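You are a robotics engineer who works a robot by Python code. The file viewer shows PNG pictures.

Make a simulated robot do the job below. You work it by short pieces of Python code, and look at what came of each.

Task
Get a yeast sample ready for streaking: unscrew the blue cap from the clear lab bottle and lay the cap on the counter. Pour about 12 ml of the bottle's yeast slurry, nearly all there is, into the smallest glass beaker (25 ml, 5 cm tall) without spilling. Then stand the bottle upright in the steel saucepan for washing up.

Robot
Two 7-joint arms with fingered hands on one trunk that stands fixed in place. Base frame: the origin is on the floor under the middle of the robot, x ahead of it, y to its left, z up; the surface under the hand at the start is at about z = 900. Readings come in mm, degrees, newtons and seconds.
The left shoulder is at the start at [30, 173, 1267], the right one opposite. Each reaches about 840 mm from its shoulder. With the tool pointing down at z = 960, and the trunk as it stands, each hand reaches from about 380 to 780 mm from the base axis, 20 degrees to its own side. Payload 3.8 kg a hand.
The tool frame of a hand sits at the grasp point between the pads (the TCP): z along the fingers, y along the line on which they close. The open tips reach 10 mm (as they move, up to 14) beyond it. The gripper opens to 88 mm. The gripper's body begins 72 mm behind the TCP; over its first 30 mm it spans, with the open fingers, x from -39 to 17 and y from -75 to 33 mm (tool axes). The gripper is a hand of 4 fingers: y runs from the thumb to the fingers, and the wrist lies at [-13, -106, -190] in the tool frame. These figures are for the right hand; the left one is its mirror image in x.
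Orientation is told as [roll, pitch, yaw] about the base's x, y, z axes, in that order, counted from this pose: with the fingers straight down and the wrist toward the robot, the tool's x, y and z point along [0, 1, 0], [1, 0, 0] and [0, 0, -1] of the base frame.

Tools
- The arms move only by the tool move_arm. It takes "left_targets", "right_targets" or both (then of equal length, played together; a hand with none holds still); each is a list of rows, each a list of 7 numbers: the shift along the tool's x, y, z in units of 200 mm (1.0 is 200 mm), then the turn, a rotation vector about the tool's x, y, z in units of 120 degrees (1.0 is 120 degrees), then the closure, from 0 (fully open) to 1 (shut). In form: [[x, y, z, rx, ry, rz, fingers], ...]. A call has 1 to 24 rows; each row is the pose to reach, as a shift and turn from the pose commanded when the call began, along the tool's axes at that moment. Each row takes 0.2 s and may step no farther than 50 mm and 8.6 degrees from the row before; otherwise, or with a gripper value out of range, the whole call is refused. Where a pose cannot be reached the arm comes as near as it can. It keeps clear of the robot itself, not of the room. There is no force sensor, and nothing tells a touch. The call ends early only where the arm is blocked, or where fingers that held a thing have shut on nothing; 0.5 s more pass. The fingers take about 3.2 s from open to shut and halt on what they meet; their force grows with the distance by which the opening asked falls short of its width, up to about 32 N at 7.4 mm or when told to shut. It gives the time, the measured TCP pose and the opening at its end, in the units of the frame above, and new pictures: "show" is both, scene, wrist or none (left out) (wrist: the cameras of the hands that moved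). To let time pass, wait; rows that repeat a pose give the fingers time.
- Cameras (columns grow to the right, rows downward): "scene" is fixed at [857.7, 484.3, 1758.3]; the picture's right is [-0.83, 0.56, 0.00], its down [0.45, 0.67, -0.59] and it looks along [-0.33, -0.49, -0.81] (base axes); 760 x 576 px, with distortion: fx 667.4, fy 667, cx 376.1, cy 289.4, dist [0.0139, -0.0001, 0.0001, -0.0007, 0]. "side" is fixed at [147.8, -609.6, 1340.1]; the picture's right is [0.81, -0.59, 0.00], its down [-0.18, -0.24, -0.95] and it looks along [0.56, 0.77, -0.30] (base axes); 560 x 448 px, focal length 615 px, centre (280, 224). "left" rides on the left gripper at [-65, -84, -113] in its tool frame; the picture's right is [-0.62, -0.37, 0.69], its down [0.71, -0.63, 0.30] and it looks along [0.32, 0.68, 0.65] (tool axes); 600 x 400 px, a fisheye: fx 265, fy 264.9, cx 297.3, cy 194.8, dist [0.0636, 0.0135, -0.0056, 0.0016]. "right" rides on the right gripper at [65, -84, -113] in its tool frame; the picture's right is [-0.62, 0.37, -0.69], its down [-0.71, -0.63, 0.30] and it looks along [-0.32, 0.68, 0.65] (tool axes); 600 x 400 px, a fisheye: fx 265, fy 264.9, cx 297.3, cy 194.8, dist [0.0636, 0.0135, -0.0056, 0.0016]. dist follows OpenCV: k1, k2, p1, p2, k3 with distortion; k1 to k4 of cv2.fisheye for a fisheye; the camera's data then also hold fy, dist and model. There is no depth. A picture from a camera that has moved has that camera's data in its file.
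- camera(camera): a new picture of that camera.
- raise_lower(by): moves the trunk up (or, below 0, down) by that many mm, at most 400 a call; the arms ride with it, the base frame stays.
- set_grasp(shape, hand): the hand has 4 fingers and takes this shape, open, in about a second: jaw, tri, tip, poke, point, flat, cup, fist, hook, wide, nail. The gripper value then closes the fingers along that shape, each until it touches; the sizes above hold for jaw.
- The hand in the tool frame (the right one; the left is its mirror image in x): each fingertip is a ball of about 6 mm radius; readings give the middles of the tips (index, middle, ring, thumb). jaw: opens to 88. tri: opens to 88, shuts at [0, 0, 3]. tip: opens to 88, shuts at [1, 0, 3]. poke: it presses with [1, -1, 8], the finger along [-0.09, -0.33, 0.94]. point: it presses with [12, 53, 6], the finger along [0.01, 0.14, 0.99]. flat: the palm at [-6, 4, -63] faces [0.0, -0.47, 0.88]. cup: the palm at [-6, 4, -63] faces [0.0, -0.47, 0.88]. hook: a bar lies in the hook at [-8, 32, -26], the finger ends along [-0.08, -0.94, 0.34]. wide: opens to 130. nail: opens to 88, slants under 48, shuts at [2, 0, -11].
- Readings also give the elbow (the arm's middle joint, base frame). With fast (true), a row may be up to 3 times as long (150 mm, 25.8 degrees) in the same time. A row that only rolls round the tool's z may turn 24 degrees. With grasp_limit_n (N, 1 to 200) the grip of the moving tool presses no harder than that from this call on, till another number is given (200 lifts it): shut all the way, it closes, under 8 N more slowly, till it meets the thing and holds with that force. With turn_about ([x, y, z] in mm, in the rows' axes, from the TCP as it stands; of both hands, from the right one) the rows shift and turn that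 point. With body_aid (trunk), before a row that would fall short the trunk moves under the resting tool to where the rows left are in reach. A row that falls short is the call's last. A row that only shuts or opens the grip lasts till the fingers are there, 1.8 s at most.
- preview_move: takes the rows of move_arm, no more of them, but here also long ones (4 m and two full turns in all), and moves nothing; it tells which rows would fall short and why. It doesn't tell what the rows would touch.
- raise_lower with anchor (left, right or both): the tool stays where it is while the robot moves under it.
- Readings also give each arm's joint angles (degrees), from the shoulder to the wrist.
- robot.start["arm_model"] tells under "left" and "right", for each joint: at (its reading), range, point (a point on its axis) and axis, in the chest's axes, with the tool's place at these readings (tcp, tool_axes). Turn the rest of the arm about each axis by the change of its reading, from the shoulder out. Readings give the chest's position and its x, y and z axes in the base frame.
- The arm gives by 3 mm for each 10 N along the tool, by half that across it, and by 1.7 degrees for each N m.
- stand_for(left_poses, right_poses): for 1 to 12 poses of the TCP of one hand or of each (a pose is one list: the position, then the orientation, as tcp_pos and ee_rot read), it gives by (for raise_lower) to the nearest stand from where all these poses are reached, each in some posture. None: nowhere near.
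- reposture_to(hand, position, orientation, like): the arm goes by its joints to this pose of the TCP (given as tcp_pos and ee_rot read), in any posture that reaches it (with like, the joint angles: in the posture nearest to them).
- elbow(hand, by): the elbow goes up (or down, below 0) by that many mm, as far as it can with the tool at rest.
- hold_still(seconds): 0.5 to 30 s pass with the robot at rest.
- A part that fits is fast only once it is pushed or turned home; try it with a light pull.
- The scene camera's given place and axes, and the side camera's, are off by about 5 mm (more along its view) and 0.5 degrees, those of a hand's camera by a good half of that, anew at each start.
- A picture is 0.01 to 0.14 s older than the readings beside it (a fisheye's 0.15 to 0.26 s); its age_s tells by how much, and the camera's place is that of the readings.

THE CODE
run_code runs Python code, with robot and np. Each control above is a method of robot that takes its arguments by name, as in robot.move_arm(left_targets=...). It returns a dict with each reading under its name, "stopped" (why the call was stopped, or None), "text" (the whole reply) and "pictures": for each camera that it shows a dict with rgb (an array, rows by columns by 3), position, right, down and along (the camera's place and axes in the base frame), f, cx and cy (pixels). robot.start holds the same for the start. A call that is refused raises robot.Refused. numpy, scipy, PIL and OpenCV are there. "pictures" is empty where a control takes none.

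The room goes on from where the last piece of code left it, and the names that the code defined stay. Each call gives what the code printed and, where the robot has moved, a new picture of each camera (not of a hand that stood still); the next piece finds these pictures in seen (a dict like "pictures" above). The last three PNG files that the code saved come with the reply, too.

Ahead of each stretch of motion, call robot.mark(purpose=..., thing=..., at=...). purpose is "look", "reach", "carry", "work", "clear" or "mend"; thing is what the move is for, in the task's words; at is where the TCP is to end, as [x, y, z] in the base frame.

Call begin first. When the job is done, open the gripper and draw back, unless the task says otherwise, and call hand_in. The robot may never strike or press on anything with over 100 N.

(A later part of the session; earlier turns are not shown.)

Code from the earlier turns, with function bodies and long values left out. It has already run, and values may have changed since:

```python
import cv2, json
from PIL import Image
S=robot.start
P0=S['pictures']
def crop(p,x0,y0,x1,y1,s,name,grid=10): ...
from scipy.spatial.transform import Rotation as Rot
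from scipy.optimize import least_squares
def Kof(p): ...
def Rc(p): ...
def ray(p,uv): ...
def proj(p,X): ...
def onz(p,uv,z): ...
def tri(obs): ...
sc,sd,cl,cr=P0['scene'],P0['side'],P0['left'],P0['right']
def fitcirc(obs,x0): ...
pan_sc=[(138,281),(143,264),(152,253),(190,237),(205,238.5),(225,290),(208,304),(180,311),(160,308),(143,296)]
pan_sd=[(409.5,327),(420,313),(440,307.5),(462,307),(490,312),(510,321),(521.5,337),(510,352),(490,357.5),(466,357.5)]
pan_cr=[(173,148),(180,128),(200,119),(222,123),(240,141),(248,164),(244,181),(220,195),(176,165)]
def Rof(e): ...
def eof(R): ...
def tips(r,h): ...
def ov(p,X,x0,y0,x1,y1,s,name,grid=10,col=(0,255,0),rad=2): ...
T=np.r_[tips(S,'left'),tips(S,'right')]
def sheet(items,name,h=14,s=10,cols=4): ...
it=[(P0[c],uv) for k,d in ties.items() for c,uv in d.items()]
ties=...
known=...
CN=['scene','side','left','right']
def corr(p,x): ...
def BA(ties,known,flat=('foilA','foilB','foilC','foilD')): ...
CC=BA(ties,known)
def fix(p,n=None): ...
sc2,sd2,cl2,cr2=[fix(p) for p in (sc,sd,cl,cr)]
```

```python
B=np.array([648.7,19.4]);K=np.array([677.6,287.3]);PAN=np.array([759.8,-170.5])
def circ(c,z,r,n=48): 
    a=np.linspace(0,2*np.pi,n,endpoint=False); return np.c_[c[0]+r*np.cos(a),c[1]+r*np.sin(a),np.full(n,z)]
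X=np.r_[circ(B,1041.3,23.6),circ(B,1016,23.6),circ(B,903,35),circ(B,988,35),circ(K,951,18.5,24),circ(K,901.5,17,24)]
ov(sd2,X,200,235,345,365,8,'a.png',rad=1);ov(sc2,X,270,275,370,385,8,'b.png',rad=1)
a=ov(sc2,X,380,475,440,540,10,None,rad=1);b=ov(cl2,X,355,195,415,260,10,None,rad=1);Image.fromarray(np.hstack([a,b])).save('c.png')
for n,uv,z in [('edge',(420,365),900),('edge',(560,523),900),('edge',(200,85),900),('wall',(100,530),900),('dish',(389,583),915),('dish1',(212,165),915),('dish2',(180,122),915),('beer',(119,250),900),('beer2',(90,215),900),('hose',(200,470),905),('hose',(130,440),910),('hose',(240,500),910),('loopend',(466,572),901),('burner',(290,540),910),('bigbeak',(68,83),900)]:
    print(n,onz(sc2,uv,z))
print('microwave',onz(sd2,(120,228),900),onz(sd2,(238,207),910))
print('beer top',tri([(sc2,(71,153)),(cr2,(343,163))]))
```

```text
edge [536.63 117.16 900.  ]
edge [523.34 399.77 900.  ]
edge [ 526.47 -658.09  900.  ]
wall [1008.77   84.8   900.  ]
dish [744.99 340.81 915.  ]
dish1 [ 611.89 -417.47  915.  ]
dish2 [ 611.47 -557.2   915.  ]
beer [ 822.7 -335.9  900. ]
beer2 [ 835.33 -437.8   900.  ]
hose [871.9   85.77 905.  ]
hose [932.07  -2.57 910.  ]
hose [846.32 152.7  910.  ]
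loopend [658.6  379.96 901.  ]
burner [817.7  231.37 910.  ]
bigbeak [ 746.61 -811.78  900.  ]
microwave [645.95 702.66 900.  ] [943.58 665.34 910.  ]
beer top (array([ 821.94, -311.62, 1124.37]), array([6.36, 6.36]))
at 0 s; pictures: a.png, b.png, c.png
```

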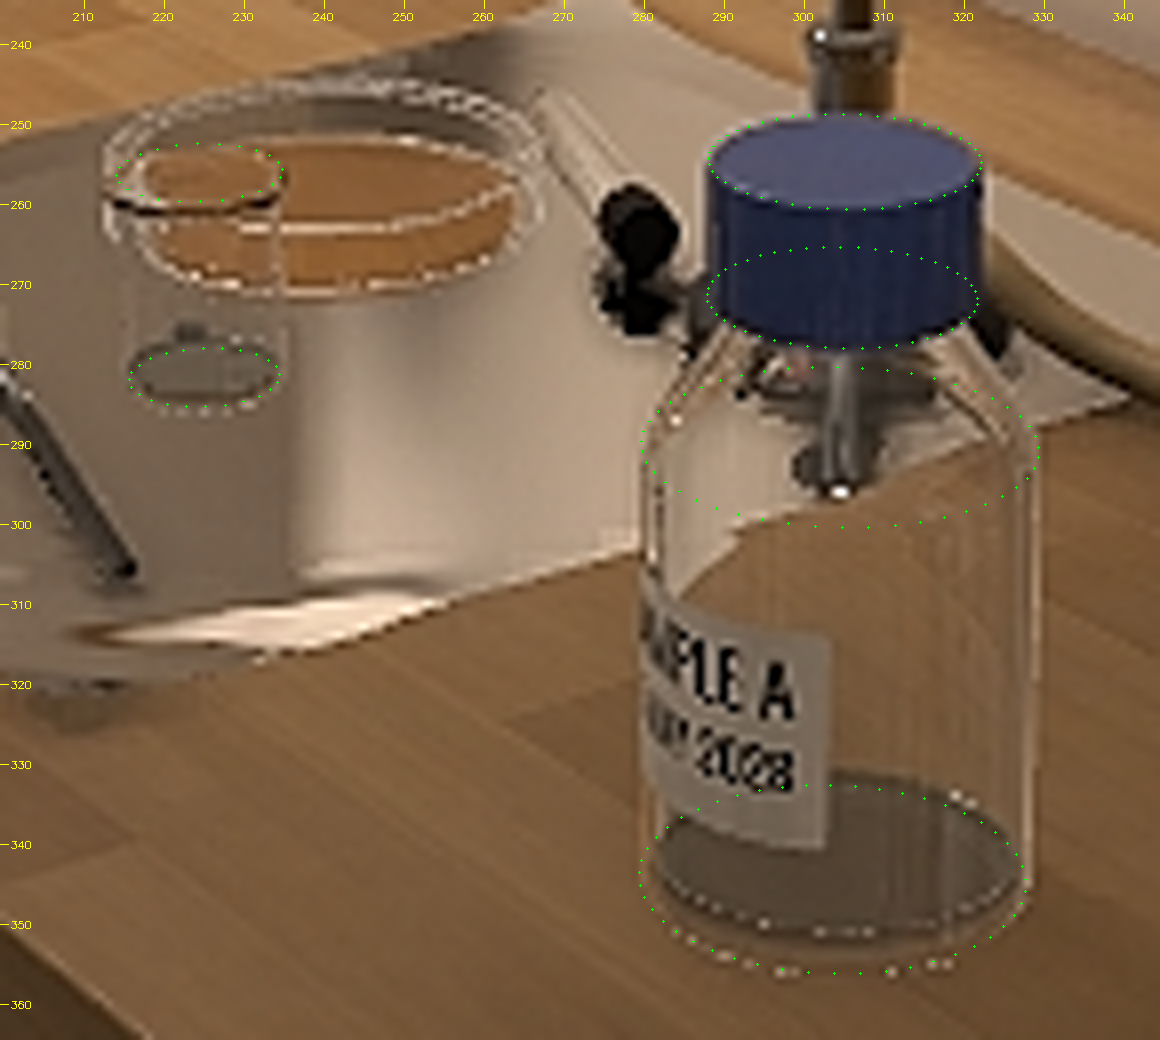

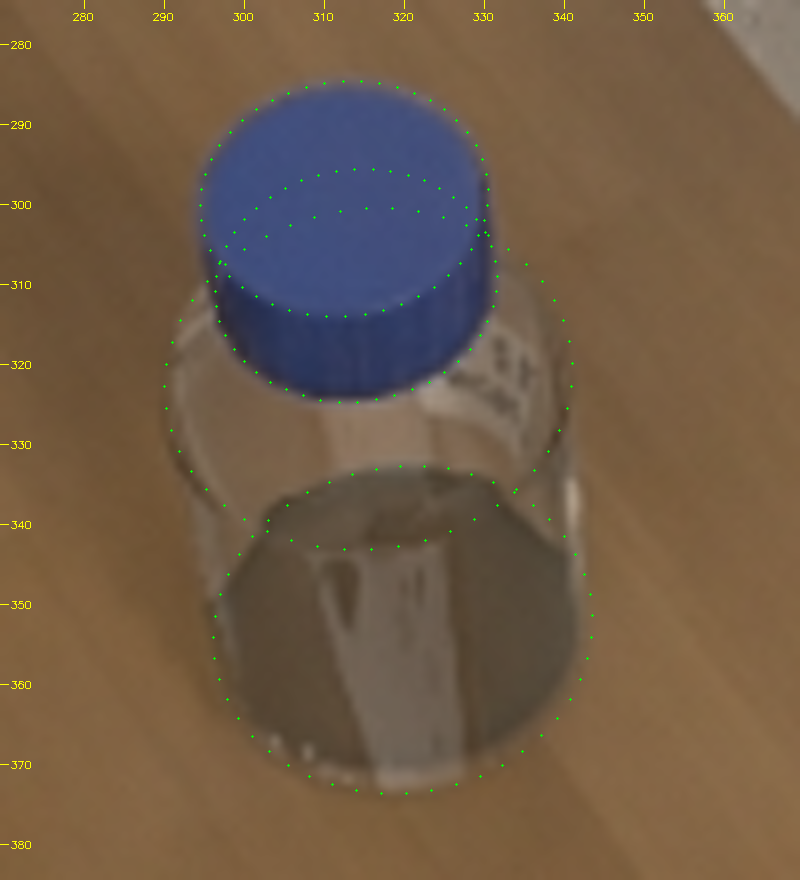

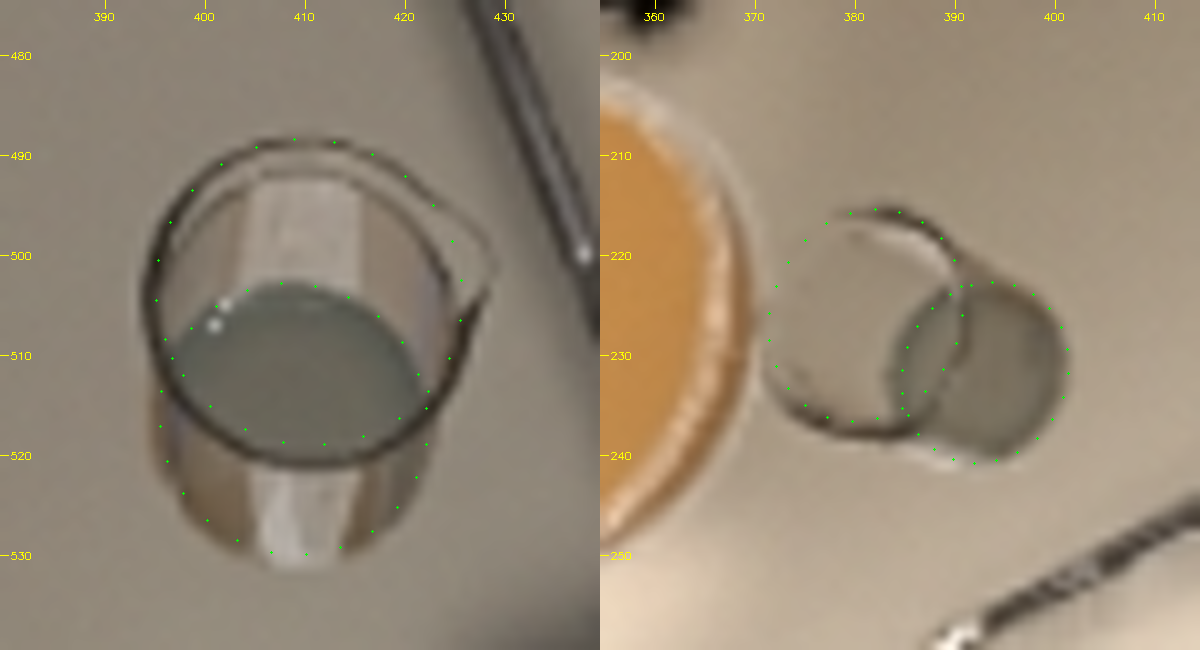

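```python
crop(sd,240,0,490,205,5,'a.png');crop(sc,460,40,760,375,3,'b.png',grid=20);crop(sd,50,0,210,120,7,'c.png')
```

```text
at 0 s; pictures: a.png, b.png, c.png
```

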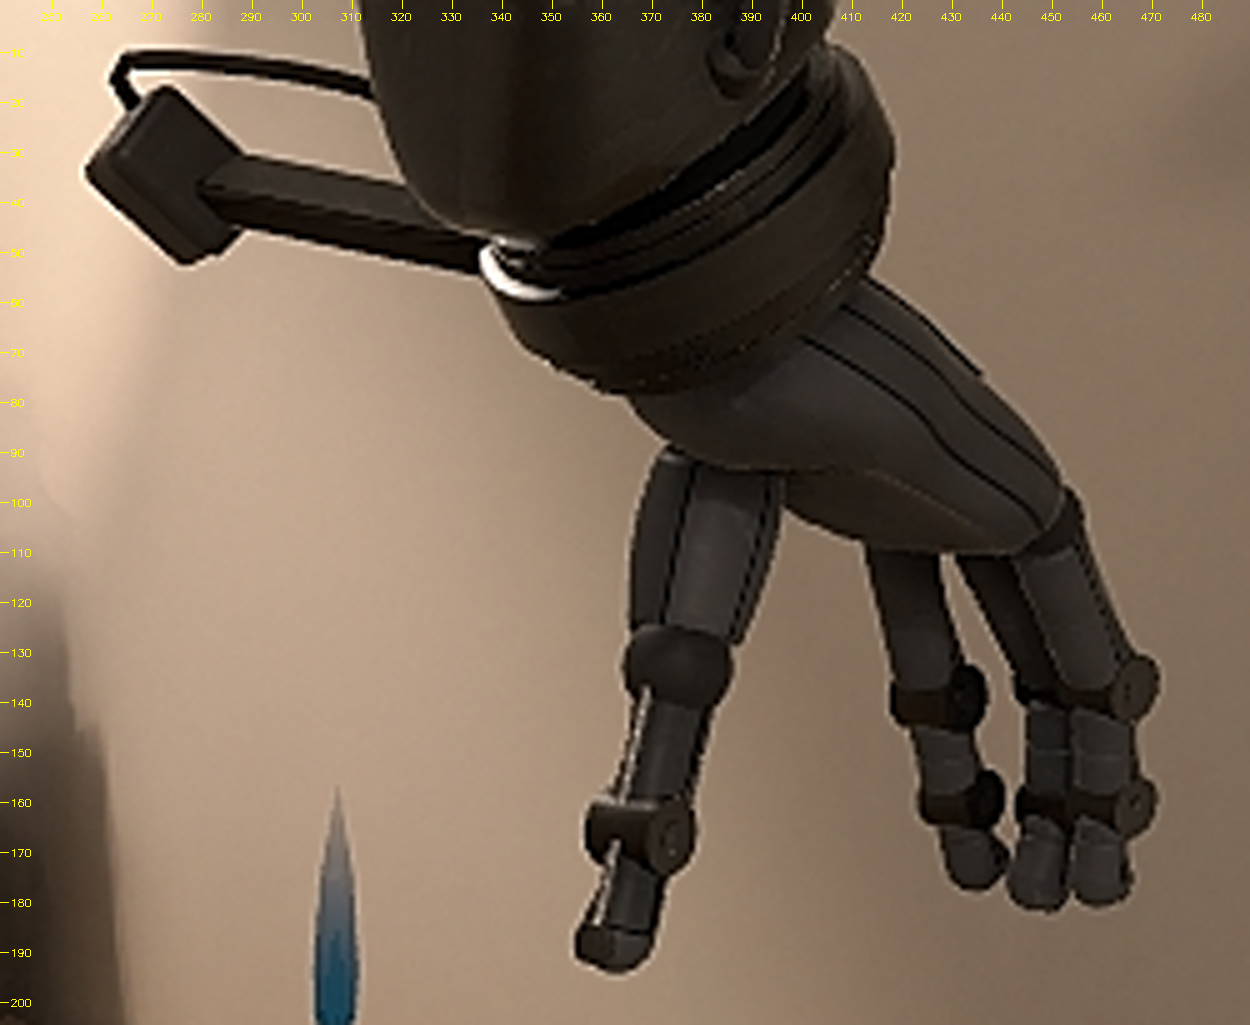

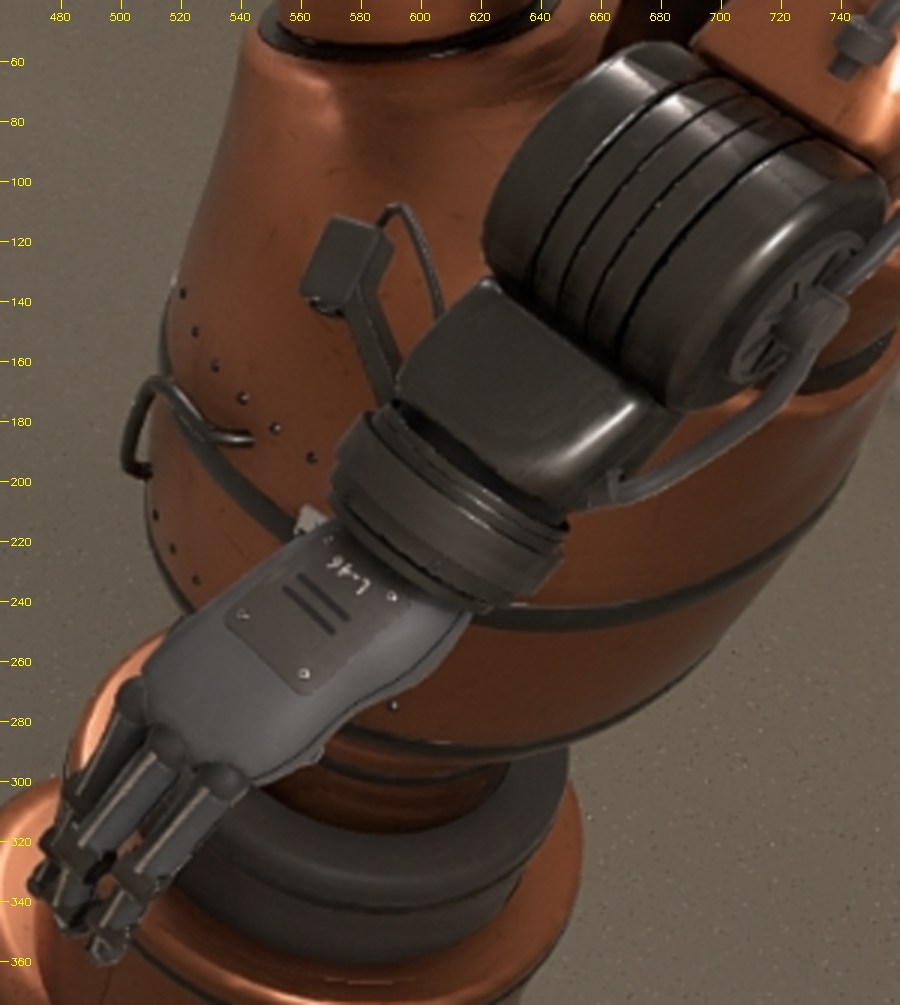

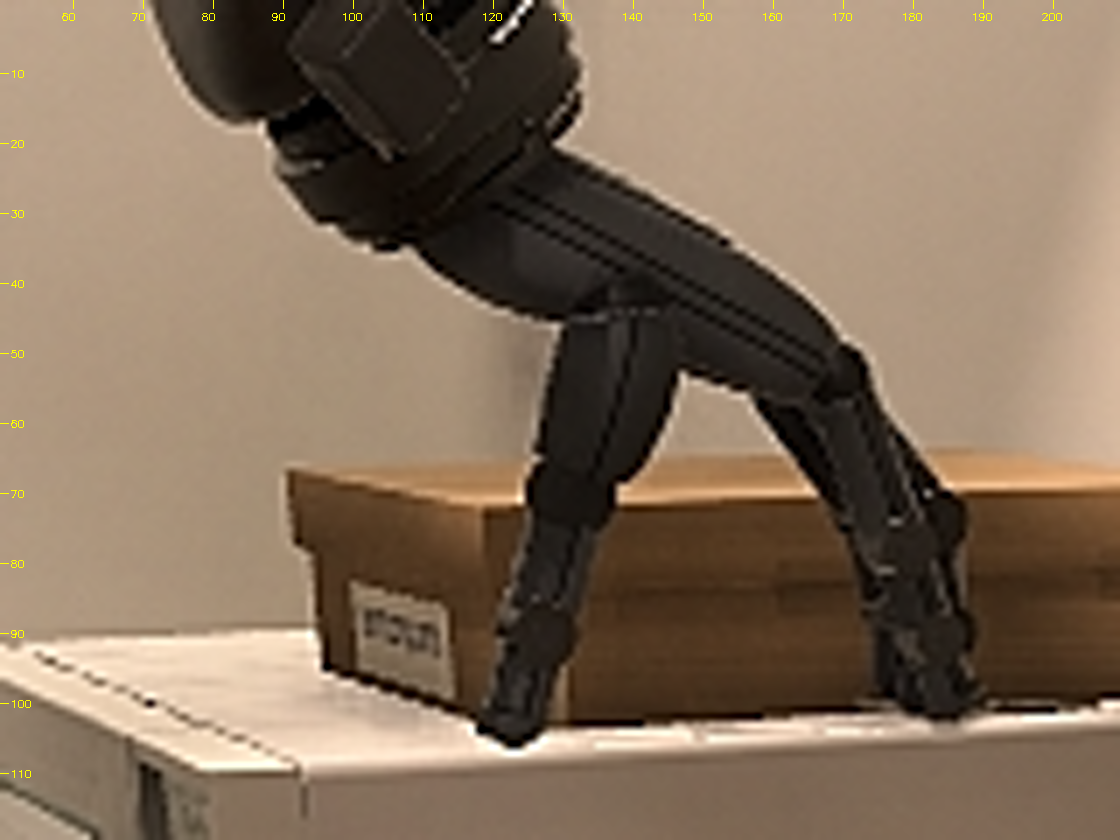

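```python
def toolray(p,uv,r,h):
    o,d=ray(p,uv);R=Rof(r[h+'_ee_rot']);o=R.T@(o-r[h+'_tcp_pos']);d=R.T@d
    if h=='right': o[0]*=-1;d[0]*=-1
    return o,d
def trir(rs):
    A=np.zeros((3,3));b=np.zeros(3)
    for o,d in rs: M=np.eye(3)-np.outer(d,d);A+=M;b+=M@o
    X=np.linalg.solve(A,b); return X,np.array([np.linalg.norm(np.cross(X-o,d)) for o,d in rs])
for n,a,b in [('ringMCP',(534,299),(448,104)),('ringPIP',(505,332.5),(460.5,138)),('ringDIP',(496,348),(461,161)),('cam',(575,127),(273,34)),('flange',(607,212),(376,47))]:
    print(n,trir([toolray(sc2,a,S,'left'),toolray(sd2,b,S,'right')]))
AM=S['arm_model']
def fk(h,q,cz=1266.4):
    m=AM[h];R=np.eye(3);t=np.zeros(3);pts=[];axs=[]
    for i in range(7):
        a=np.array(m['axis'][i]);a=a/np.linalg.norm(a);p=np.array(m['point'][i])
        pts.append(R@p+t);axs.append(R@a)
        Ri=cv2.Rodrigues(a*np.radians(q[i]-m['at'][i]))[0]
        t=t+R@(p-Ri@p);R=R@Ri
    off=np.array([1.1,0.2,cz])
    return R@np.array(m['tcp'])+t+off,R@np.array(m['tool_axes']).T,np.array(pts)+off,np.array(axs)
def ik(h,q,P,R,cz,it=40):
    q=np.array(q,float);rg=np.array(AM[h]['range']);mid=rg.mean(1);half=(rg[:,1]-rg[:,0])/2
    for k in range(it):
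        p,Rr,pts,ax=fk(h,q,cz)
        e=np.r_[(P-p)/300,Rot.from_matrix(R@Rr.T).as_rotvec()]
        J=np.vstack([np.cross(ax,p-pts).T/300,ax.T])
        Ji=J.T@np.linalg.inv(J@J.T+1e-3*np.eye(6))
        g=-((q-mid)/half)**5*0.1 if k<3 else np.zeros(7)
        dq=Ji@e+(np.eye(7)-Ji@J)@g
        q=np.clip(q+np.degrees(np.clip(dq,-.2,.2)),rg[:,0],rg[:,1])
        if k>3 and np.abs(e).max()<3e-4:break
    p,Rr,pts,ax=fk(h,q,cz)
    return q,np.linalg.norm(P-p),pts
for j4 in (2,10,20,30,40,50,60):
    q=list(AM['left']['at']);q[3]=j4;pts=fk('left',q)[2];print(j4,np.linalg.norm(pts[5]-pts[1]))
def Rside(h,p):  # left hand, index up
    h,p=np.radians([h,p]);z=np.array([np.cos(h)*np.cos(p),np.sin(h)*np.cos(p),-np.sin(p)]);y=np.array([-np.sin(h),np.cos(h),0]);return np.c_[np.cross(y,z),y,z]
for p in (25,30,35,40,45):
    for h in (-50,-58,-66):
        r=robot.stand_for(left_poses=[[PAN[0],PAN[1],985]+list(eof(Rside(h,p)))]);print(p,h,r['text'])
```

```text
ringMCP (array([ 25.14,  21.96, -67.94]), array([0.3, 0.3]))
ringPIP (array([ 23.79,  45.42, -35.61]), array([0.05, 0.05]))
ringDIP (array([ 22.89,  50.51, -13.58]), array([0.17, 0.17]))
cam (array([ -70.69,  -96.38, -125.6 ]), array([0.19, 0.19]))
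flange (array([  12.83,  -55.46, -116.05]), array([0.04, 0.04]))
2 621.1072230457861
10 623.8004318687825
20 622.8997763155871
30 617.2659452469119
40 606.9420229497955
50 592.0069812349897
60 572.5751151369016
25 -50 by: None
25 -58 by: None
25 -66 by: None
30 -50 by: None
30 -58 by: None
30 -66 by: None
35 -50 by: None
35 -58 by: None
35 -66 by: None
40 -50 by: None
40 -58 by: None
40 -66 by: None
45 -50 by: None
45 -58 by: None
45 -66 by: None
at 0 s; pictures: scene, side
```

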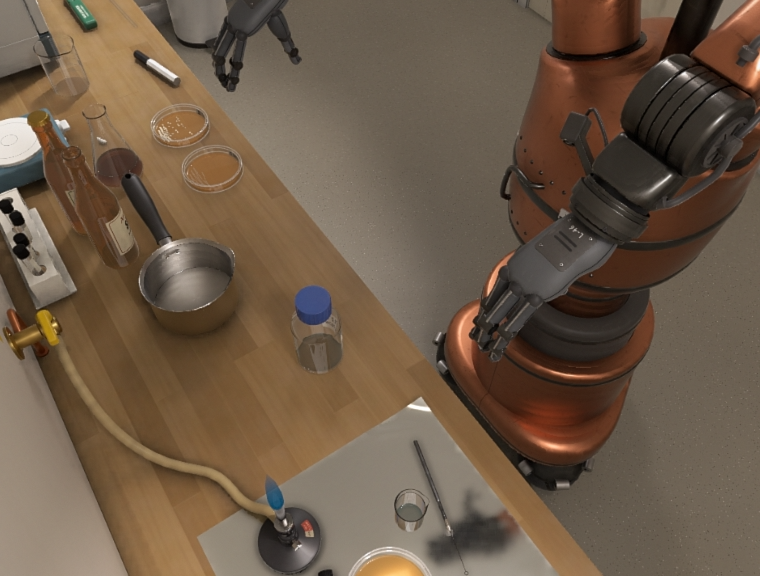

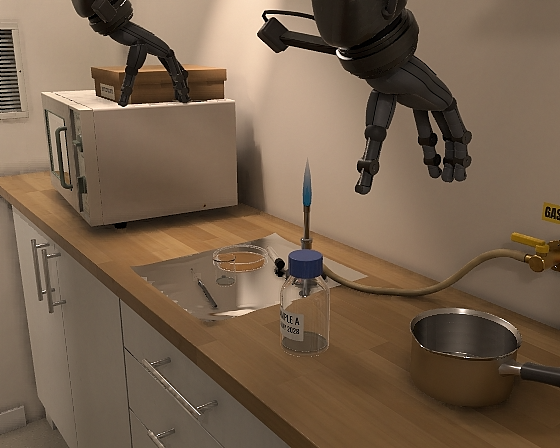

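```python
qL=np.array(S['left_joint angles']);qR=np.array(S['right_joint angles'])
from scipy.spatial.transform import Slerp
def interp(P0_,R0_,P1,R1,n):
    rv=Rot.from_matrix(R1@R0_.T).as_rotvec()
    return [(np.array(P0_)+(np.array(P1)-P0_)*s,Rot.from_rotvec(rv*s).as_matrix()@R0_) for s in np.linspace(0,1,n+1)[1:]]
def follow(h,q,path,cz):
    out=[]
    for P,R in path:
        q,e,pts=ik(h,q,P,R,cz);out.append((q,e,pts))
    return out
for cz in (1150,1100,1050):
    p0,r0,_,_=fk('left',qL,cz)
    o=follow('left',qL,interp(p0,r0,[*PAN,985],Rside(-58,30),20),cz)[-1];print(cz,o[0],o[1],o[2][3],o[2][5])
for x,y in [(745,-163),(730,-156),(700,-140),(650,-120),(800,-50),(820,20),(835,170),(650,20)]:
    print(x,y,np.hypot(x-31,y-174),robot.stand_for(left_poses=[[x,y,985]+list(eof(Rside(np.degrees(np.arctan2(y-174,x-31))-32,30)))])['text'])
def rows_from(P0_,R0_,path,g):
    g=np.broadcast_to(g,len(path))
    return [list(map(float,np.r_[R0_.T@(np.array(P)-P0_)/200,np.degrees(Rot.from_matrix(R0_.T@R).as_rotvec())/120,gi])) for (P,R),gi in zip(path,g)]
PL=np.array(S['left_tcp_pos']);RL=Rof(S['left_ee_rot']);PR=np.array(S['right_tcp_pos']);RR=Rof(S['right_ee_rot'])
print(robot.preview_move(left_targets=rows_from(PL,RL,[([650,20,1150],Rside(-58,30)),([*PAN,1150],Rside(-58,30))],0))['text'])
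print(robot.preview_move(left_targets=rows_from(PL,RL,[([650,20,1150],Rside(-58,30)),([*PAN,1150],Rside(-58,30))],0),right_targets=rows_from(PR,RR,[([450,-420,1209],RR)]*2,0))['text'])
```

```text
1150 [-32.13  91.67 -37.32  36.77  42.96  -2.09  50.46] 0.0027512656503895336 [ 314.32   17.23 1167.35] [ 579.5   -81.83 1068.98]
1100 [-35.09  86.07 -39.23  40.61  35.75   1.05  58.4 ] 0.00018347242099650207 [ 308.3    14.32 1152.73] [ 579.51  -81.83 1068.98]
1050 [-37.09  81.77 -41.23  41.01  28.91   5.72  65.77] 3.919170648680121e-05 [ 302.35   14.98 1129.19] [ 579.51  -81.83 1068.98]
745 -163 789.5346730828229 by: -200.0
730 -156 772.981888532972 by: -200.0
700 -140 739.0243568381221 by: -200.0
650 -120 685.2714790504564 by: -100.0
800 -50 800.960048941269 by: None
820 20 803.8886738846369 by: None
835 170 804.0099501871852 by: None
650 20 637.8691088303304 by: 0.0
every row is in reach
left fingertips at the last pose, as now bent (base frame): [[804.0, -148.0, 1154.0], [801.0, -142.0, 1142.0], [796.0, -134.0, 1131.0], [718.0, -198.0, 1151.0]]
every row is in reach
left fingertips at the last pose, as now bent (base frame): [[804.0, -148.0, 1154.0], [801.0, -142.0, 1142.0], [796.0, -134.0, 1131.0], [718.0, -198.0, 1151.0]]
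right fingertips at the last pose, as now bent (base frame): [[500.0, -415.0, 1207.0], [501.0, -429.0, 1206.0], [501.0, -443.0, 1209.0], [401.0, -420.0, 1208.0]]
at 0 s; pictures: scene, side
```

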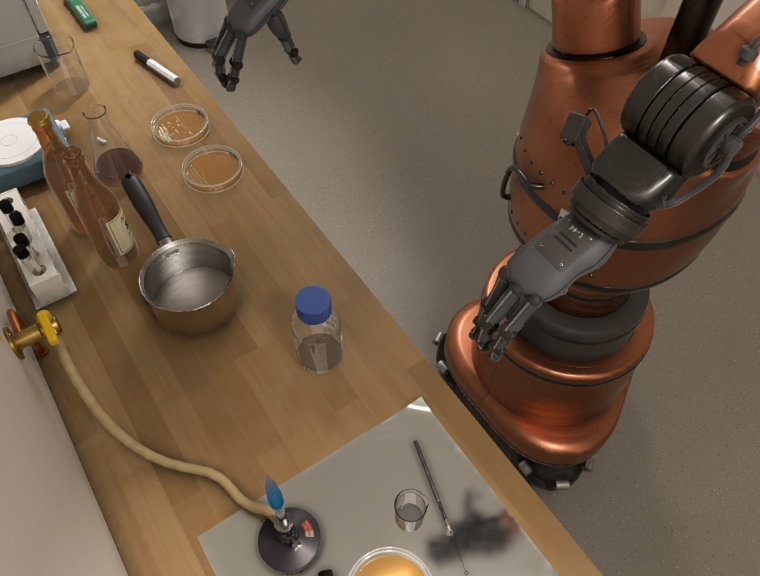

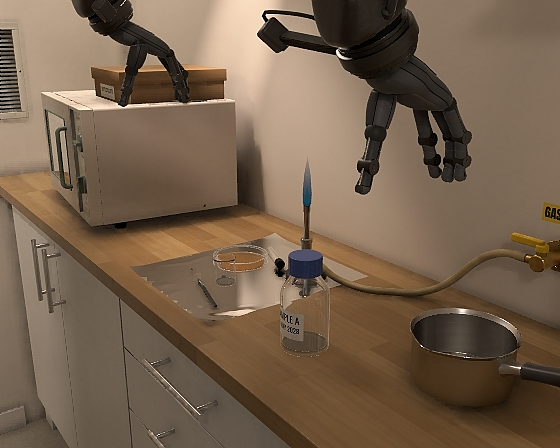

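```python
def chain(pts,n=5):
    pts=np.array(pts,float);return np.vstack([np.linspace(a,b,n) for a,b in zip(pts[:-1],pts[1:])])
HM=np.vstack([chain([[25,22,-68,9],[24,45,-36,9],[23,50,-14,8.5],[23,50,0,6.5]]),
 chain([[6,25,-72,9],[8,48,-38,9],[9,52,-14,8.5],[9,50,3,6.5]]),
 chain([[-11,20,-68,9],[-8,43,-36,9],[-6,48,-12,8.5],[-5,49,2,6.5]]),
 chain([[0,-30,-75,15],[0,-40,-45,11],[0,-46,-20,9],[0,-50,1,7]]),
 chain([[20,10,-75,14],[20,-35,-98,16]]),chain([[-3,10,-75,14],[0,-35,-98,16]]),
 chain([[13,-58,-122,42],[13,-80,-152,42],[13,-106,-190,58]]),
 chain([[-70,-96,-125,21],[-50,-85,-123,8],[-20,-70,-120,8]])])
def hand(h,P,R):
    X=HM[:,:3].copy()
    if h=='right':X[:,0]*=-1
    return X@R.T+P,HM[:,3]
def panclear(P,R):
    X,r=hand('left',P,R);rad=np.hypot(*(X[:,:2]-PAN).T)
    prof=chain([[63,905],[64.5,967],[69.5,972.5]],20)
    d=np.hypot(rad[:,None]-prof[:,0],X[:,2:3]-prof[:,1]).min(1)-r
    return d.min(),d.argmin()
for p in (25,28,30,32,35):
    R=Rside(-58,p);f=np.array([np.cos(np.radians(-58)),np.sin(np.radians(-58)),0])
    for a,b in [(0,0),(0,-8),(5,-8),(5,-12)]:
        P=np.r_[PAN,983]+a*f+b*R[:,1];W=P+R@[13,-106,-190]
        print(p,a,b,np.round(panclear(P,R),1),round(np.linalg.norm(W-[31,174,1142])))
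DZ=np.array([0,0,125.])
def Rdown(yaw): return Rof([0,0,yaw])
def capP(yaw,z,c=None):
    c=B if c is None else c
    return np.r_[c,z]+Rdown(yaw)[:,0]*4
for h,p in [(-60,30),(-80,30)]:
    R=Rside(h,p);G=np.r_[B,981]
    yaws=list(range(-50,101,10))
    L=[(G-80*R[:,2]+DZ,R),(G+DZ,R)]+[(G+DZ,R)]*(len(yaws)+1)
    Rr=[(PR,RR),(PR,RR),(capP(-50,1084)+DZ,Rdown(-50))]+[(capP(y,1033)+DZ,Rdown(y)) for y in yaws]
    print(h,p,robot.preview_move(left_targets=rows_from(PL,RL,L,0),right_targets=rows_from(PR,RR,Rr,0))['text'])
    Xl,rl=hand('left',G,R)
    print([round((np.linalg.norm(Xl[:,None]-hand('right',capP(y,1033),Rdown(y))[0],axis=2)-rl[:,None]-rl).min()) for y in yaws])
```

```text
25 0 0 [-0.8  4. ] 606
25 0 -8 [3.2 2. ] 602
25 5 -8 [5.9 1. ] 606
25 5 -12 [ 5.4 59. ] 604
28 0 0 [0.5 4. ] 608
28 0 -8 [4.6 4. ] 604
28 5 -8 [7.3 4. ] 608
28 5 -12 [ 5.4 59. ] 606
30 0 0 [1.2 8. ] 610
30 0 -8 [5.5 4. ] 605
30 5 -8 [ 8. 59.] 610
30 5 -12 [ 5.3 59. ] 607
32 0 0 [1.3 9. ] 611
32 0 -8 [6.5 4. ] 607
32 5 -8 [ 8. 59.] 611
32 5 -12 [ 5.3 59. ] 609
35 0 0 [1.7 9. ] 615
35 0 -8 [7.8 8. ] 610
35 5 -8 [ 8. 59.] 615
35 5 -12 [ 5.3 59. ] 613
-60 30 right hand would fall short: row 18, 19 (row 18: the arm is stretched; short by 2.0 mm and 7.0 degrees; no clear posture reaches the last pose from here; it does with the tool turned by [5.0, -30.0, 0.0] degrees about the base axes; with body_aid the robot looks for a place from which the rows are in reach)
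left fingertips at the last pose, as now bent (base frame): [[694.0, 40.0, 1110.0], [691.0, 46.0, 1098.0], [686.0, 54.0, 1087.0], [606.0, -6.0, 1107.0]]
right fingertips at the last pose, as now bent (base frame): [[632.0, 66.0, 1157.0], [645.0, 70.0, 1156.0], [659.0, 72.0, 1159.0], [654.0, -30.0, 1157.0]]
[0, 4, 3, 4, 7, 11, 16, 16, 12, 12, 7, 3, 0, -4, -6, -6]
-80 30 right hand would fall short: row 18, 19 (row 18: the arm is stretched; short by 2.0 mm and 7.0 degrees; no clear posture reaches the last pose from here; it does with the tool turned by [5.0, -30.0, 0.0] degrees about the base axes; with body_aid the robot looks for a place from which the rows are in reach)
left fingertips at the last pose, as now bent (base frame): [[698.0, 24.0, 1110.0], [698.0, 30.0, 1098.0], [696.0, 39.0, 1087.0], [600.0, 10.0, 1107.0]]
right fingertips at the last pose, as now bent (base frame): [[632.0, 66.0, 1157.0], [645.0, 70.0, 1156.0], [659.0, 72.0, 1159.0], [654.0, -30.0, 1157.0]]
[3, 4, 7, 11, 16, 16, 12, 12, 7, 3, 0, -4, -6, -6, -6, -6]
at 0 s; pictures: scene, side
```

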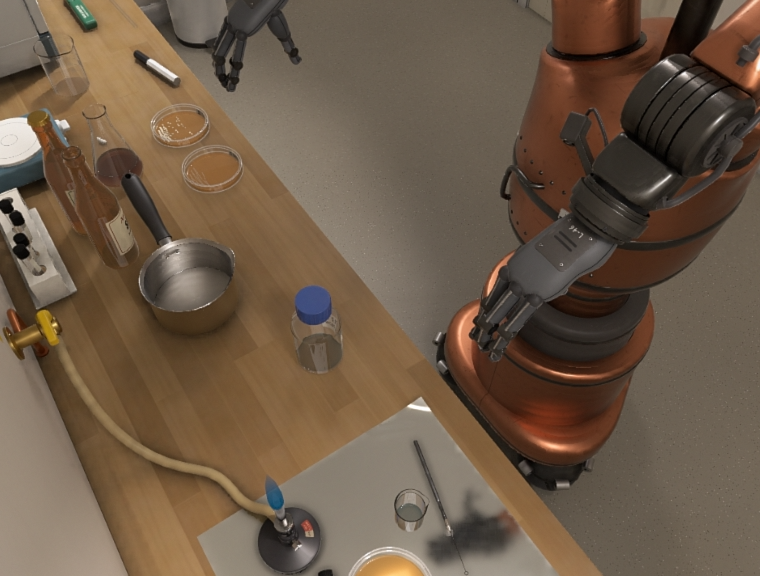

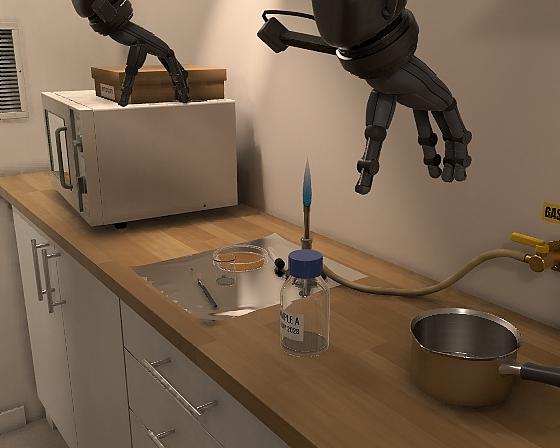

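```python
for h,p,g in [(-60,25,80),(-50,25,80),(-45,25,80),(-50,22,80),(-40,25,80)]:
    R=Rside(h,p);G=np.r_[B,900+g];Xl,rl=hand('left',G,R);o=[]
    for y in range(-50,81,10):
        D=np.linalg.norm(Xl[:,None]-hand('right',capP(y,1033),Rdown(y))[0],axis=2)-rl[:,None]-rl
        o.append((round(D.min()),)+tuple(map(int,np.unravel_index(D.argmin(),D.shape))))
    print(h,p,g,o)
def hd(a): return np.array([np.cos(np.radians(a)),np.sin(np.radians(a)),0])
Z=np.array([0,0,1.])
def pourpose(th,d,h,p,lip,up=58,rl=19):
    Q=Rot.from_rotvec(np.cross(Z,hd(d))*np.radians(th)).as_matrix()
    return np.array(lip)-Q@(hd(d)*rl+Z*up),Q@Rside(h,p)
def lipz(th): return np.interp(th,[0,40,60,70,80,90,100,110,140],[1075,1040,1003,986,973,965,962,960,960])
for d,h in [(-90,-60),(-90,-70),(-105,-75),(-105,-85),(-120,-95)]:
    print('d,h',d,h)
    R=Rside(-50,25);G=np.r_[B,980]
    path=[(G-80*R[:,2],R),(G,R),(G+40*Z,R)]+[pourpose(t,d,h,25,np.r_[K,lipz(t)]-4*hd(d)) for t in range(0,141,10)]
    print(robot.preview_move(left_targets=rows_from(PL,RL,[(P+DZ,R) for P,R in path],0))['text'].split('\n')[0])
    q=qL;pp,rr,_,_=fk('left',q,1141.4)
    for i,(P,R) in enumerate(path):
        q,e,pts=follow('left',q,interp(pp,rr,P,R,10 if i<4 else 2),1141.4)[-1];pp,rr=P,R
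        X,r=hand('left',P,R)
        if i in (1,3,9,12,14,16): print((i-3)*10,q.round(),round(e),'elb',pts[3].round(),'wr',pts[5].round(),'low',(X[:,2]-r).min().round(),(X[:,2]-r).argmin(),'flame',(np.hypot(X[:,0]-817,X[:,1]-230)-r).min().round())
```

```text
-60 25 80 [(6, 66, 59), (10, 66, 59), (9, 46, 59), (10, 46, 59), (13, 47, 59), (17, 48, 59), (21, 49, 59), (22, 80, 80), (20, 36, 44), (16, 34, 44), (12, 33, 44), (8, 32, 44), (5, 32, 44), (2, 31, 44)]
-50 25 80 [(4, 65, 59), (6, 66, 59), (10, 66, 59), (9, 46, 59), (10, 46, 59), (13, 47, 59), (17, 48, 59), (21, 49, 59), (22, 80, 80), (20, 36, 44), (16, 34, 44), (12, 33, 44), (8, 32, 44), (5, 32, 44)]
-45 25 80 [(3, 30, 59), (5, 65, 59), (7, 66, 59), (10, 45, 59), (9, 46, 59), (11, 47, 59), (15, 48, 59), (19, 49, 59), (23, 51, 59), (20, 80, 80), (18, 34, 44), (14, 33, 44), (10, 33, 44), (7, 32, 44)]
-50 22 80 [(8, 65, 59), (10, 66, 59), (13, 66, 59), (13, 46, 59), (14, 47, 59), (16, 47, 59), (19, 48, 59), (23, 51, 59), (25, 37, 44), (21, 36, 44), (17, 34, 44), (14, 33, 44), (11, 32, 44), (8, 32, 44)]
-40 25 80 [(1, 30, 59), (4, 65, 59), (6, 66, 59), (10, 66, 59), (9, 46, 59), (10, 46, 59), (13, 47, 59), (17, 48, 59), (21, 49, 59), (22, 80, 80), (20, 36, 44), (16, 34, 44), (12, 33, 44), (8, 32, 44)]
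d,h -90 -60
every row is in reach
-20 [ 12.  60.  23. 103.   8. -49.  29.] 0 elb [ 322.  262. 1253.] wr [ 454.   87. 1049.] low 953.0 14 flame 207.0
0 [ 62.  71.  69.  78. -53.  11.  39.] 0 elb [ 205.  447. 1140.] wr [ 497.  411. 1086.] low 990.0 14 flame 132.0
60 [  7.  46. -19.  88. -22. -23.  19.] 0 elb [ 283.  282. 1313.] wr [ 497.  342. 1112.] low 961.0 59 flame 153.0
90 [-16.  59. -47.  92.   6. -34.  -6.] 0 elb [ 315.  172. 1297.] wr [ 497.  280. 1085.] low 951.0 59 flame 141.0
110 [-26.  70. -59.  94.  21. -39. -20.] 0 elb [ 321.  102. 1268.] wr [ 497.  240. 1069.] low 960.0 80 flame 127.0
130 [-33.  81. -66.  93.  35. -43. -35.] 0 elb [ 318.   48. 1225.] wr [ 497.  206. 1045.] low 935.0 80 flame 113.0
d,h -90 -70
every row is in reach
-20 [ 12.  60.  23. 103.   8. -49.  29.] 0 elb [ 322.  262. 1253.] wr [ 454.   87. 1049.] low 953.0 14 flame 207.0
0 [ 61.  82.  84.  66. -50.  31.  20.] 0 elb [ 218.  434. 1093.] wr [ 517.  441. 1086.] low 990.0 14 flame 125.0
60 [  38.   49.   31.   80. -113.   13.   79.] 0 elb [ 249.  377. 1269.] wr [ 517.  357. 1138.] low 968.0 59 flame 148.0
90 [  34.   52.   33.   87. -141.   40.   81.] 0 elb [ 268.  362. 1259.] wr [ 517.  281. 1114.] low 959.0 59 flame 137.0
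110 [  25.   53.   25.   89. -146.   55.   77.] 0 elb [ 289.  327. 1264.] wr [ 517.  230. 1097.] low 974.0 59 flame 123.0
130 [  13.   56.   12.   89. -149.   67.   73.] 0 elb [ 312.  279. 1265.] wr [ 517.  187. 1068.] low 951.0 80 flame 110.0
d,h -105 -75
every row is in reach
-20 [ 12.  60.  23. 103.   8. -49.  29.] 0 elb [ 322.  262. 1253.] wr [ 454.   87. 1049.] low 953.0 14 flame 207.0
0 [ 56.  84.  87.  57. -46.  41.  11.] 0 elb [ 238.  417. 1088.] wr [ 535.  453. 1086.] low 990.0 14 flame 116.0
60 [ 37.  51.  23.  76. -68.  -8.  30.] 0 elb [ 255.  377. 1257.] wr [ 517.  387. 1112.] low 961.0 59 flame 132.0
90 [  6.  50. -21.  87. -20. -34. -13.] 0 elb [ 298.  271. 1297.] wr [ 502.  327. 1085.] low 951.0 59 flame 124.0
110 [ -6.  54. -32.  93.  -5. -47. -33.] 0 elb [ 311.  221. 1298.] wr [ 491.  289. 1069.] low 960.0 80 flame 114.0
130 [-13.  60. -39.  96.   6. -59. -49.] 0 elb [ 321.  178. 1285.] wr [ 482.  256. 1045.] low 935.0 80 flame 106.0
d,h -105 -85
every row is in reach
-20 [ 12.  60.  23. 103.   8. -49.  29.] 0 elb [ 322.  262. 1253.] wr [ 454.   87. 1049.] low 953.0 14 flame 207.0
0 [ 46.  85.  91.  33. -40.  61.  -4.] 0 elb [ 281.  375. 1097.] wr [ 563.  477. 1086.] low 990.0 14 flame 110.0
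60 [ 49.  63.  57.  67. -68.  23.   3.] 0 elb [ 247.  410. 1193.] wr [ 541.  396. 1138.] low 968.0 59 flame 127.0
90 [  46.   58.   49.   83. -141.   28.   59.] 0 elb [ 251.  399. 1218.] wr [ 521.  322. 1114.] low 959.0 59 flame 120.0
110 [  44.   60.   50.   90. -160.   45.   59.] 0 elb [ 258.  395. 1210.] wr [ 508.  273. 1097.] low 974.0 59 flame 111.0
130 [  20.   52.   14.   94. -164.   57.   79.] 11 elb [ 293.  312. 1273.] wr [ 497.  232. 1068.] low 951.0 80 flame 103.0
d,h -120 -95
left hand would fall short: row 4, 5, 6, 7, 8 (row 4: the arm is stretched; short by 29.0 mm and 4.0 degrees; another posture of the arm reaches the last pose; with body_aid the robot looks for a place from which the rows are in reach)
-20 [ 12.  60.  23. 103.   8. -49.  29.] 0 elb [ 322.  262. 1253.] wr [ 454.   87. 1049.] low 953.0 14 flame 207.0
0 [ 37.  84.  89.  15. -34.  75. -14.] 25 elb [ 307.  341. 1115.] wr [ 568.  486. 1093.] low 990.0 14 flame 99.0
60 [ 50.  80.  85.  53. -69.  40. -28.] 0 elb [ 262.  399. 1116.] wr [ 561.  427. 1125.] low 964.0 59 flame 108.0
90 [  54.   69.   64.   76. -119.   15.   15.] 0 elb [ 238.  423. 1158.] wr [ 526.  367. 1100.] low 955.0 59 flame 104.0
110 [  60.   83.   81.   86. -156.   29.   15.] 0 elb [ 222.  430. 1086.] wr [ 503.  327. 1083.] low 970.0 80 flame 99.0
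130 [  57.  118.  115.   94. -164.   38.  -40.] 4 elb [216. 340. 934.] wr [ 484.  296. 1060.] low 943.0 80 flame 97.0
at 0 s; pictures: scene, side
```

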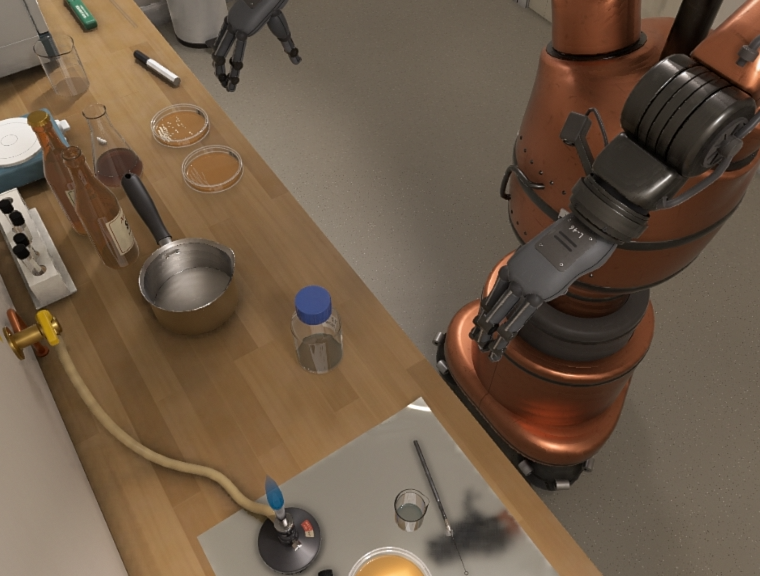

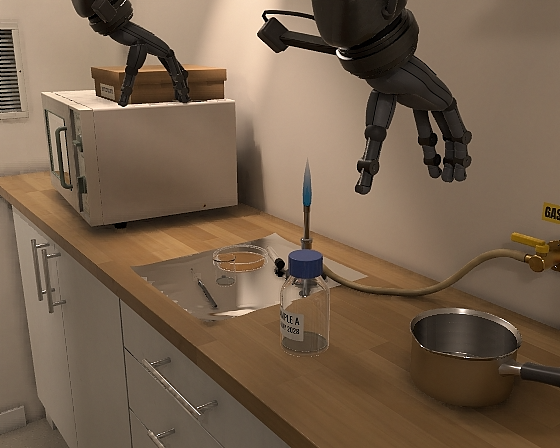

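```python
CMD={'left':[PL.copy(),Rdown(0)],'right':[PR.copy(),Rdown(0)]};GR={'left':0.,'right':0.}
def brief(r,hs=('left','right')):
    print('t',r['t'],'stopped',r['stopped'],'chest z',r['chest position'][2])
    for h in hs:
        e=np.degrees(Rot.from_matrix(Rof(r[h+'_ee_rot'])@CMD[h][1].T).as_rotvec())
        print(h,r[h+'_tcp_pos'],r[h+'_ee_rot'],'w',r[h+'_gripper_width'],'err',np.array(r[h+'_tcp_pos'])-CMD[h][0],e,'q',r[h+'_joint angles'])
def mk(left,right,gl,gr):
    a={}
    for h,path,g in (('left',left,gl),('right',right,gr)):
        if path is not None: a[h+'_targets']=rows_from(*CMD[h],path,GR[h] if g is None else g)
    return a
def pv(left=None,right=None,gl=None,gr=None):
    t=robot.preview_move(**mk(left,right,gl,gr))['text'].split('\n')[0];print(t);return t.startswith('every')
def go(left=None,right=None,gl=None,gr=None,**kw):
    global last
    last=r=robot.move_arm(**mk(left,right,gl,gr),**kw);hs=[]
    for h,path,g in (('left',left,gl),('right',right,gr)):
        if path is not None:
            CMD[h]=[np.array(path[-1][0],float),path[-1][1]];hs.append(h)
            if g is not None: GR[h]=float(np.ravel(g)[-1])
    brief(r,hs)
    if r['stopped']: print(r['text'])
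    return r
def bez(pts,s):
    p=np.array(pts,float)
    while len(p)>1:p=p[:-1]*(1-s)+p[1:]*s
    return p[0]
def sample(f,mm=40,deg=7.5,ramp=2):
    ss=np.linspace(0,1,201);ps=[f(s) for s in ss]
    c=np.r_[0,np.cumsum([max(np.linalg.norm(b[0]-a[0])/mm,np.degrees(Rot.from_matrix(b[1]@a[1].T).magnitude())/deg,1e-9) for a,b in zip(ps[:-1],ps[1:])])]
    n=1
    while True:
        w=np.minimum(1,np.minimum(np.arange(1,n+1),np.arange(n,0,-1))/(ramp+1))
        if w.sum()>=c[-1]:break
        n+=1
    return [f(s) for s in np.interp(np.cumsum(w)/w.sum()*c[-1],c,ss)]
def curve(h,pts,R1=None,rs=(0,1),**kw):
    P,R=CMD[h];R1=R if R1 is None else R1;rv=Rot.from_matrix(R1@R.T).as_rotvec()
    return sample(lambda s:(bez([P]+list(pts),s),Rot.from_rotvec(rv*np.clip((s-rs[0])/(rs[1]-rs[0]),0,1)).as_matrix()@R),**kw)
HG=-52;RG=Rside(HG,25);G=np.r_[B,979.5]+3*hd(HG)
robot.mark(purpose='reach',thing='clear lab bottle',at=G.tolist())
r=robot.raise_lower(by=-125)
for h in CMD: CMD[h][0][2]-=125
brief(r)
pre=G-65*RG[:,2]
path=curve('left',[G-150*RG[:,2],pre],RG);print(len(path))
if pv(left=path): r=go(left=path)
```

```text
t 2.1 stopped None chest z 1142.2
left [553.1, 266.7, 1115.3] [0.0, -0.1, 0.0] w 87.5 err [ 1.2 -1.1  2.4] [ 0.  -0.1  0. ] q [-6.2, 19.4, -15.4, 98.2, -16.6, 24.2, -0.6]
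right [565.5, -228.8, 1084.1] [-0.1, 0.0, -0.1] w 87.6 err [ 0.5 -0.2  0.1] [-0.1  0.  -0.1] q [-21.7, 26.6, -31.7, 99.6, -2.8, 18.2, -6.7]
12
every row is in reach
t 4.9 stopped None chest z 1142.1
left [615.3, 62.4, 1008.3] [-65.0, 0.2, 38.2] w 87.5 err [ 1.02 -1.06  1.33] [-0.12  0.16  0.2 ] q [13.5, 48.4, 18.7, 113.8, 0.8, -47.4, 37.9]
at 5 s; pictures: scene, right, left, side
```

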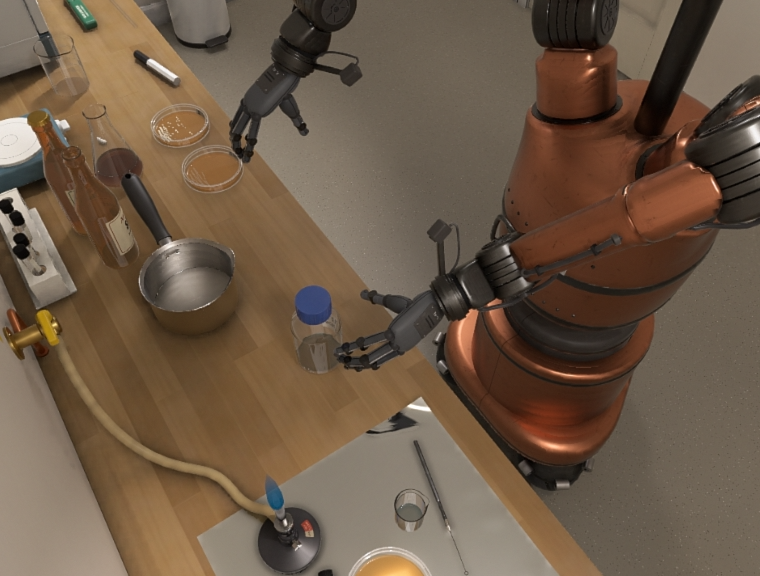

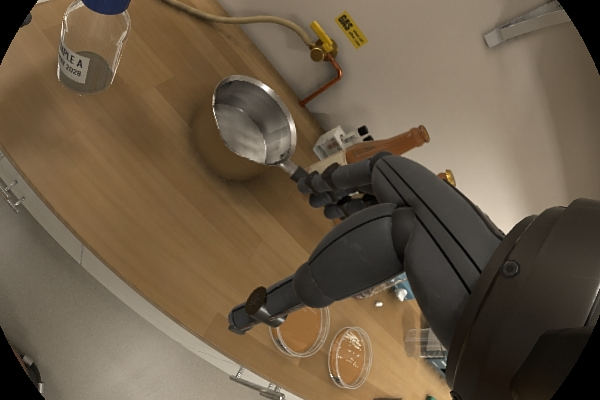

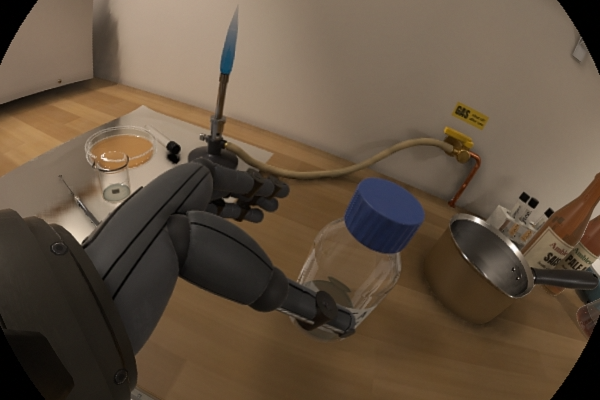

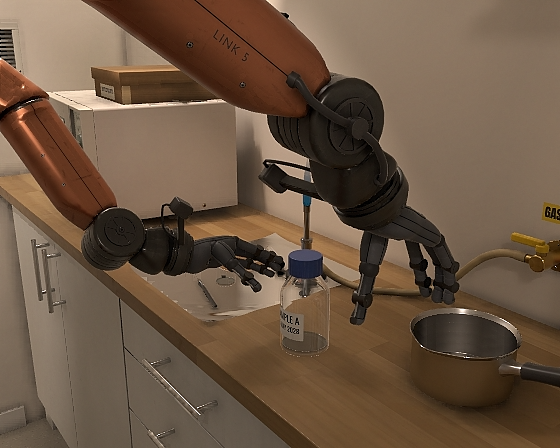

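```python
P1={k:dict(v,name=k) for k,v in seen.items()};r1=last
CMD['left'][0]+=[1.1,-1.1,1.4];CMD['right'][0]+=[.4,-.1,0]
X=np.r_[circ(B,1041.3,23.6),circ(B,1016,23.6),circ(B,903,35),circ(B,988,35),circ(K,951,19.3,24),circ(K,901.5,17,24),circ(PAN,972.3,69.5)]
T1=np.r_[tips(r1,'left'),tips(r1,'right')]
ov(fix(P1['left']),X,270,165,550,350,5,'a.png',rad=1,grid=10)
a=ov(fix(P1['scene']),T1,325,275,395,375,8,None);b=ov(fix(P1['side']),T1,225,215,300,315,8,None);Image.fromarray(np.hstack([a,b])).save('b.png')
ov(fix(P1['left']),np.r_[X,[[912.07,159.84,901.16],[915.27,464.53,901.79],[817.45,229.43,1036.19]]],70,60,290,220,6,'c.png',rad=1);
```

```text
at 5 s; pictures: a.png, b.png, c.png
```

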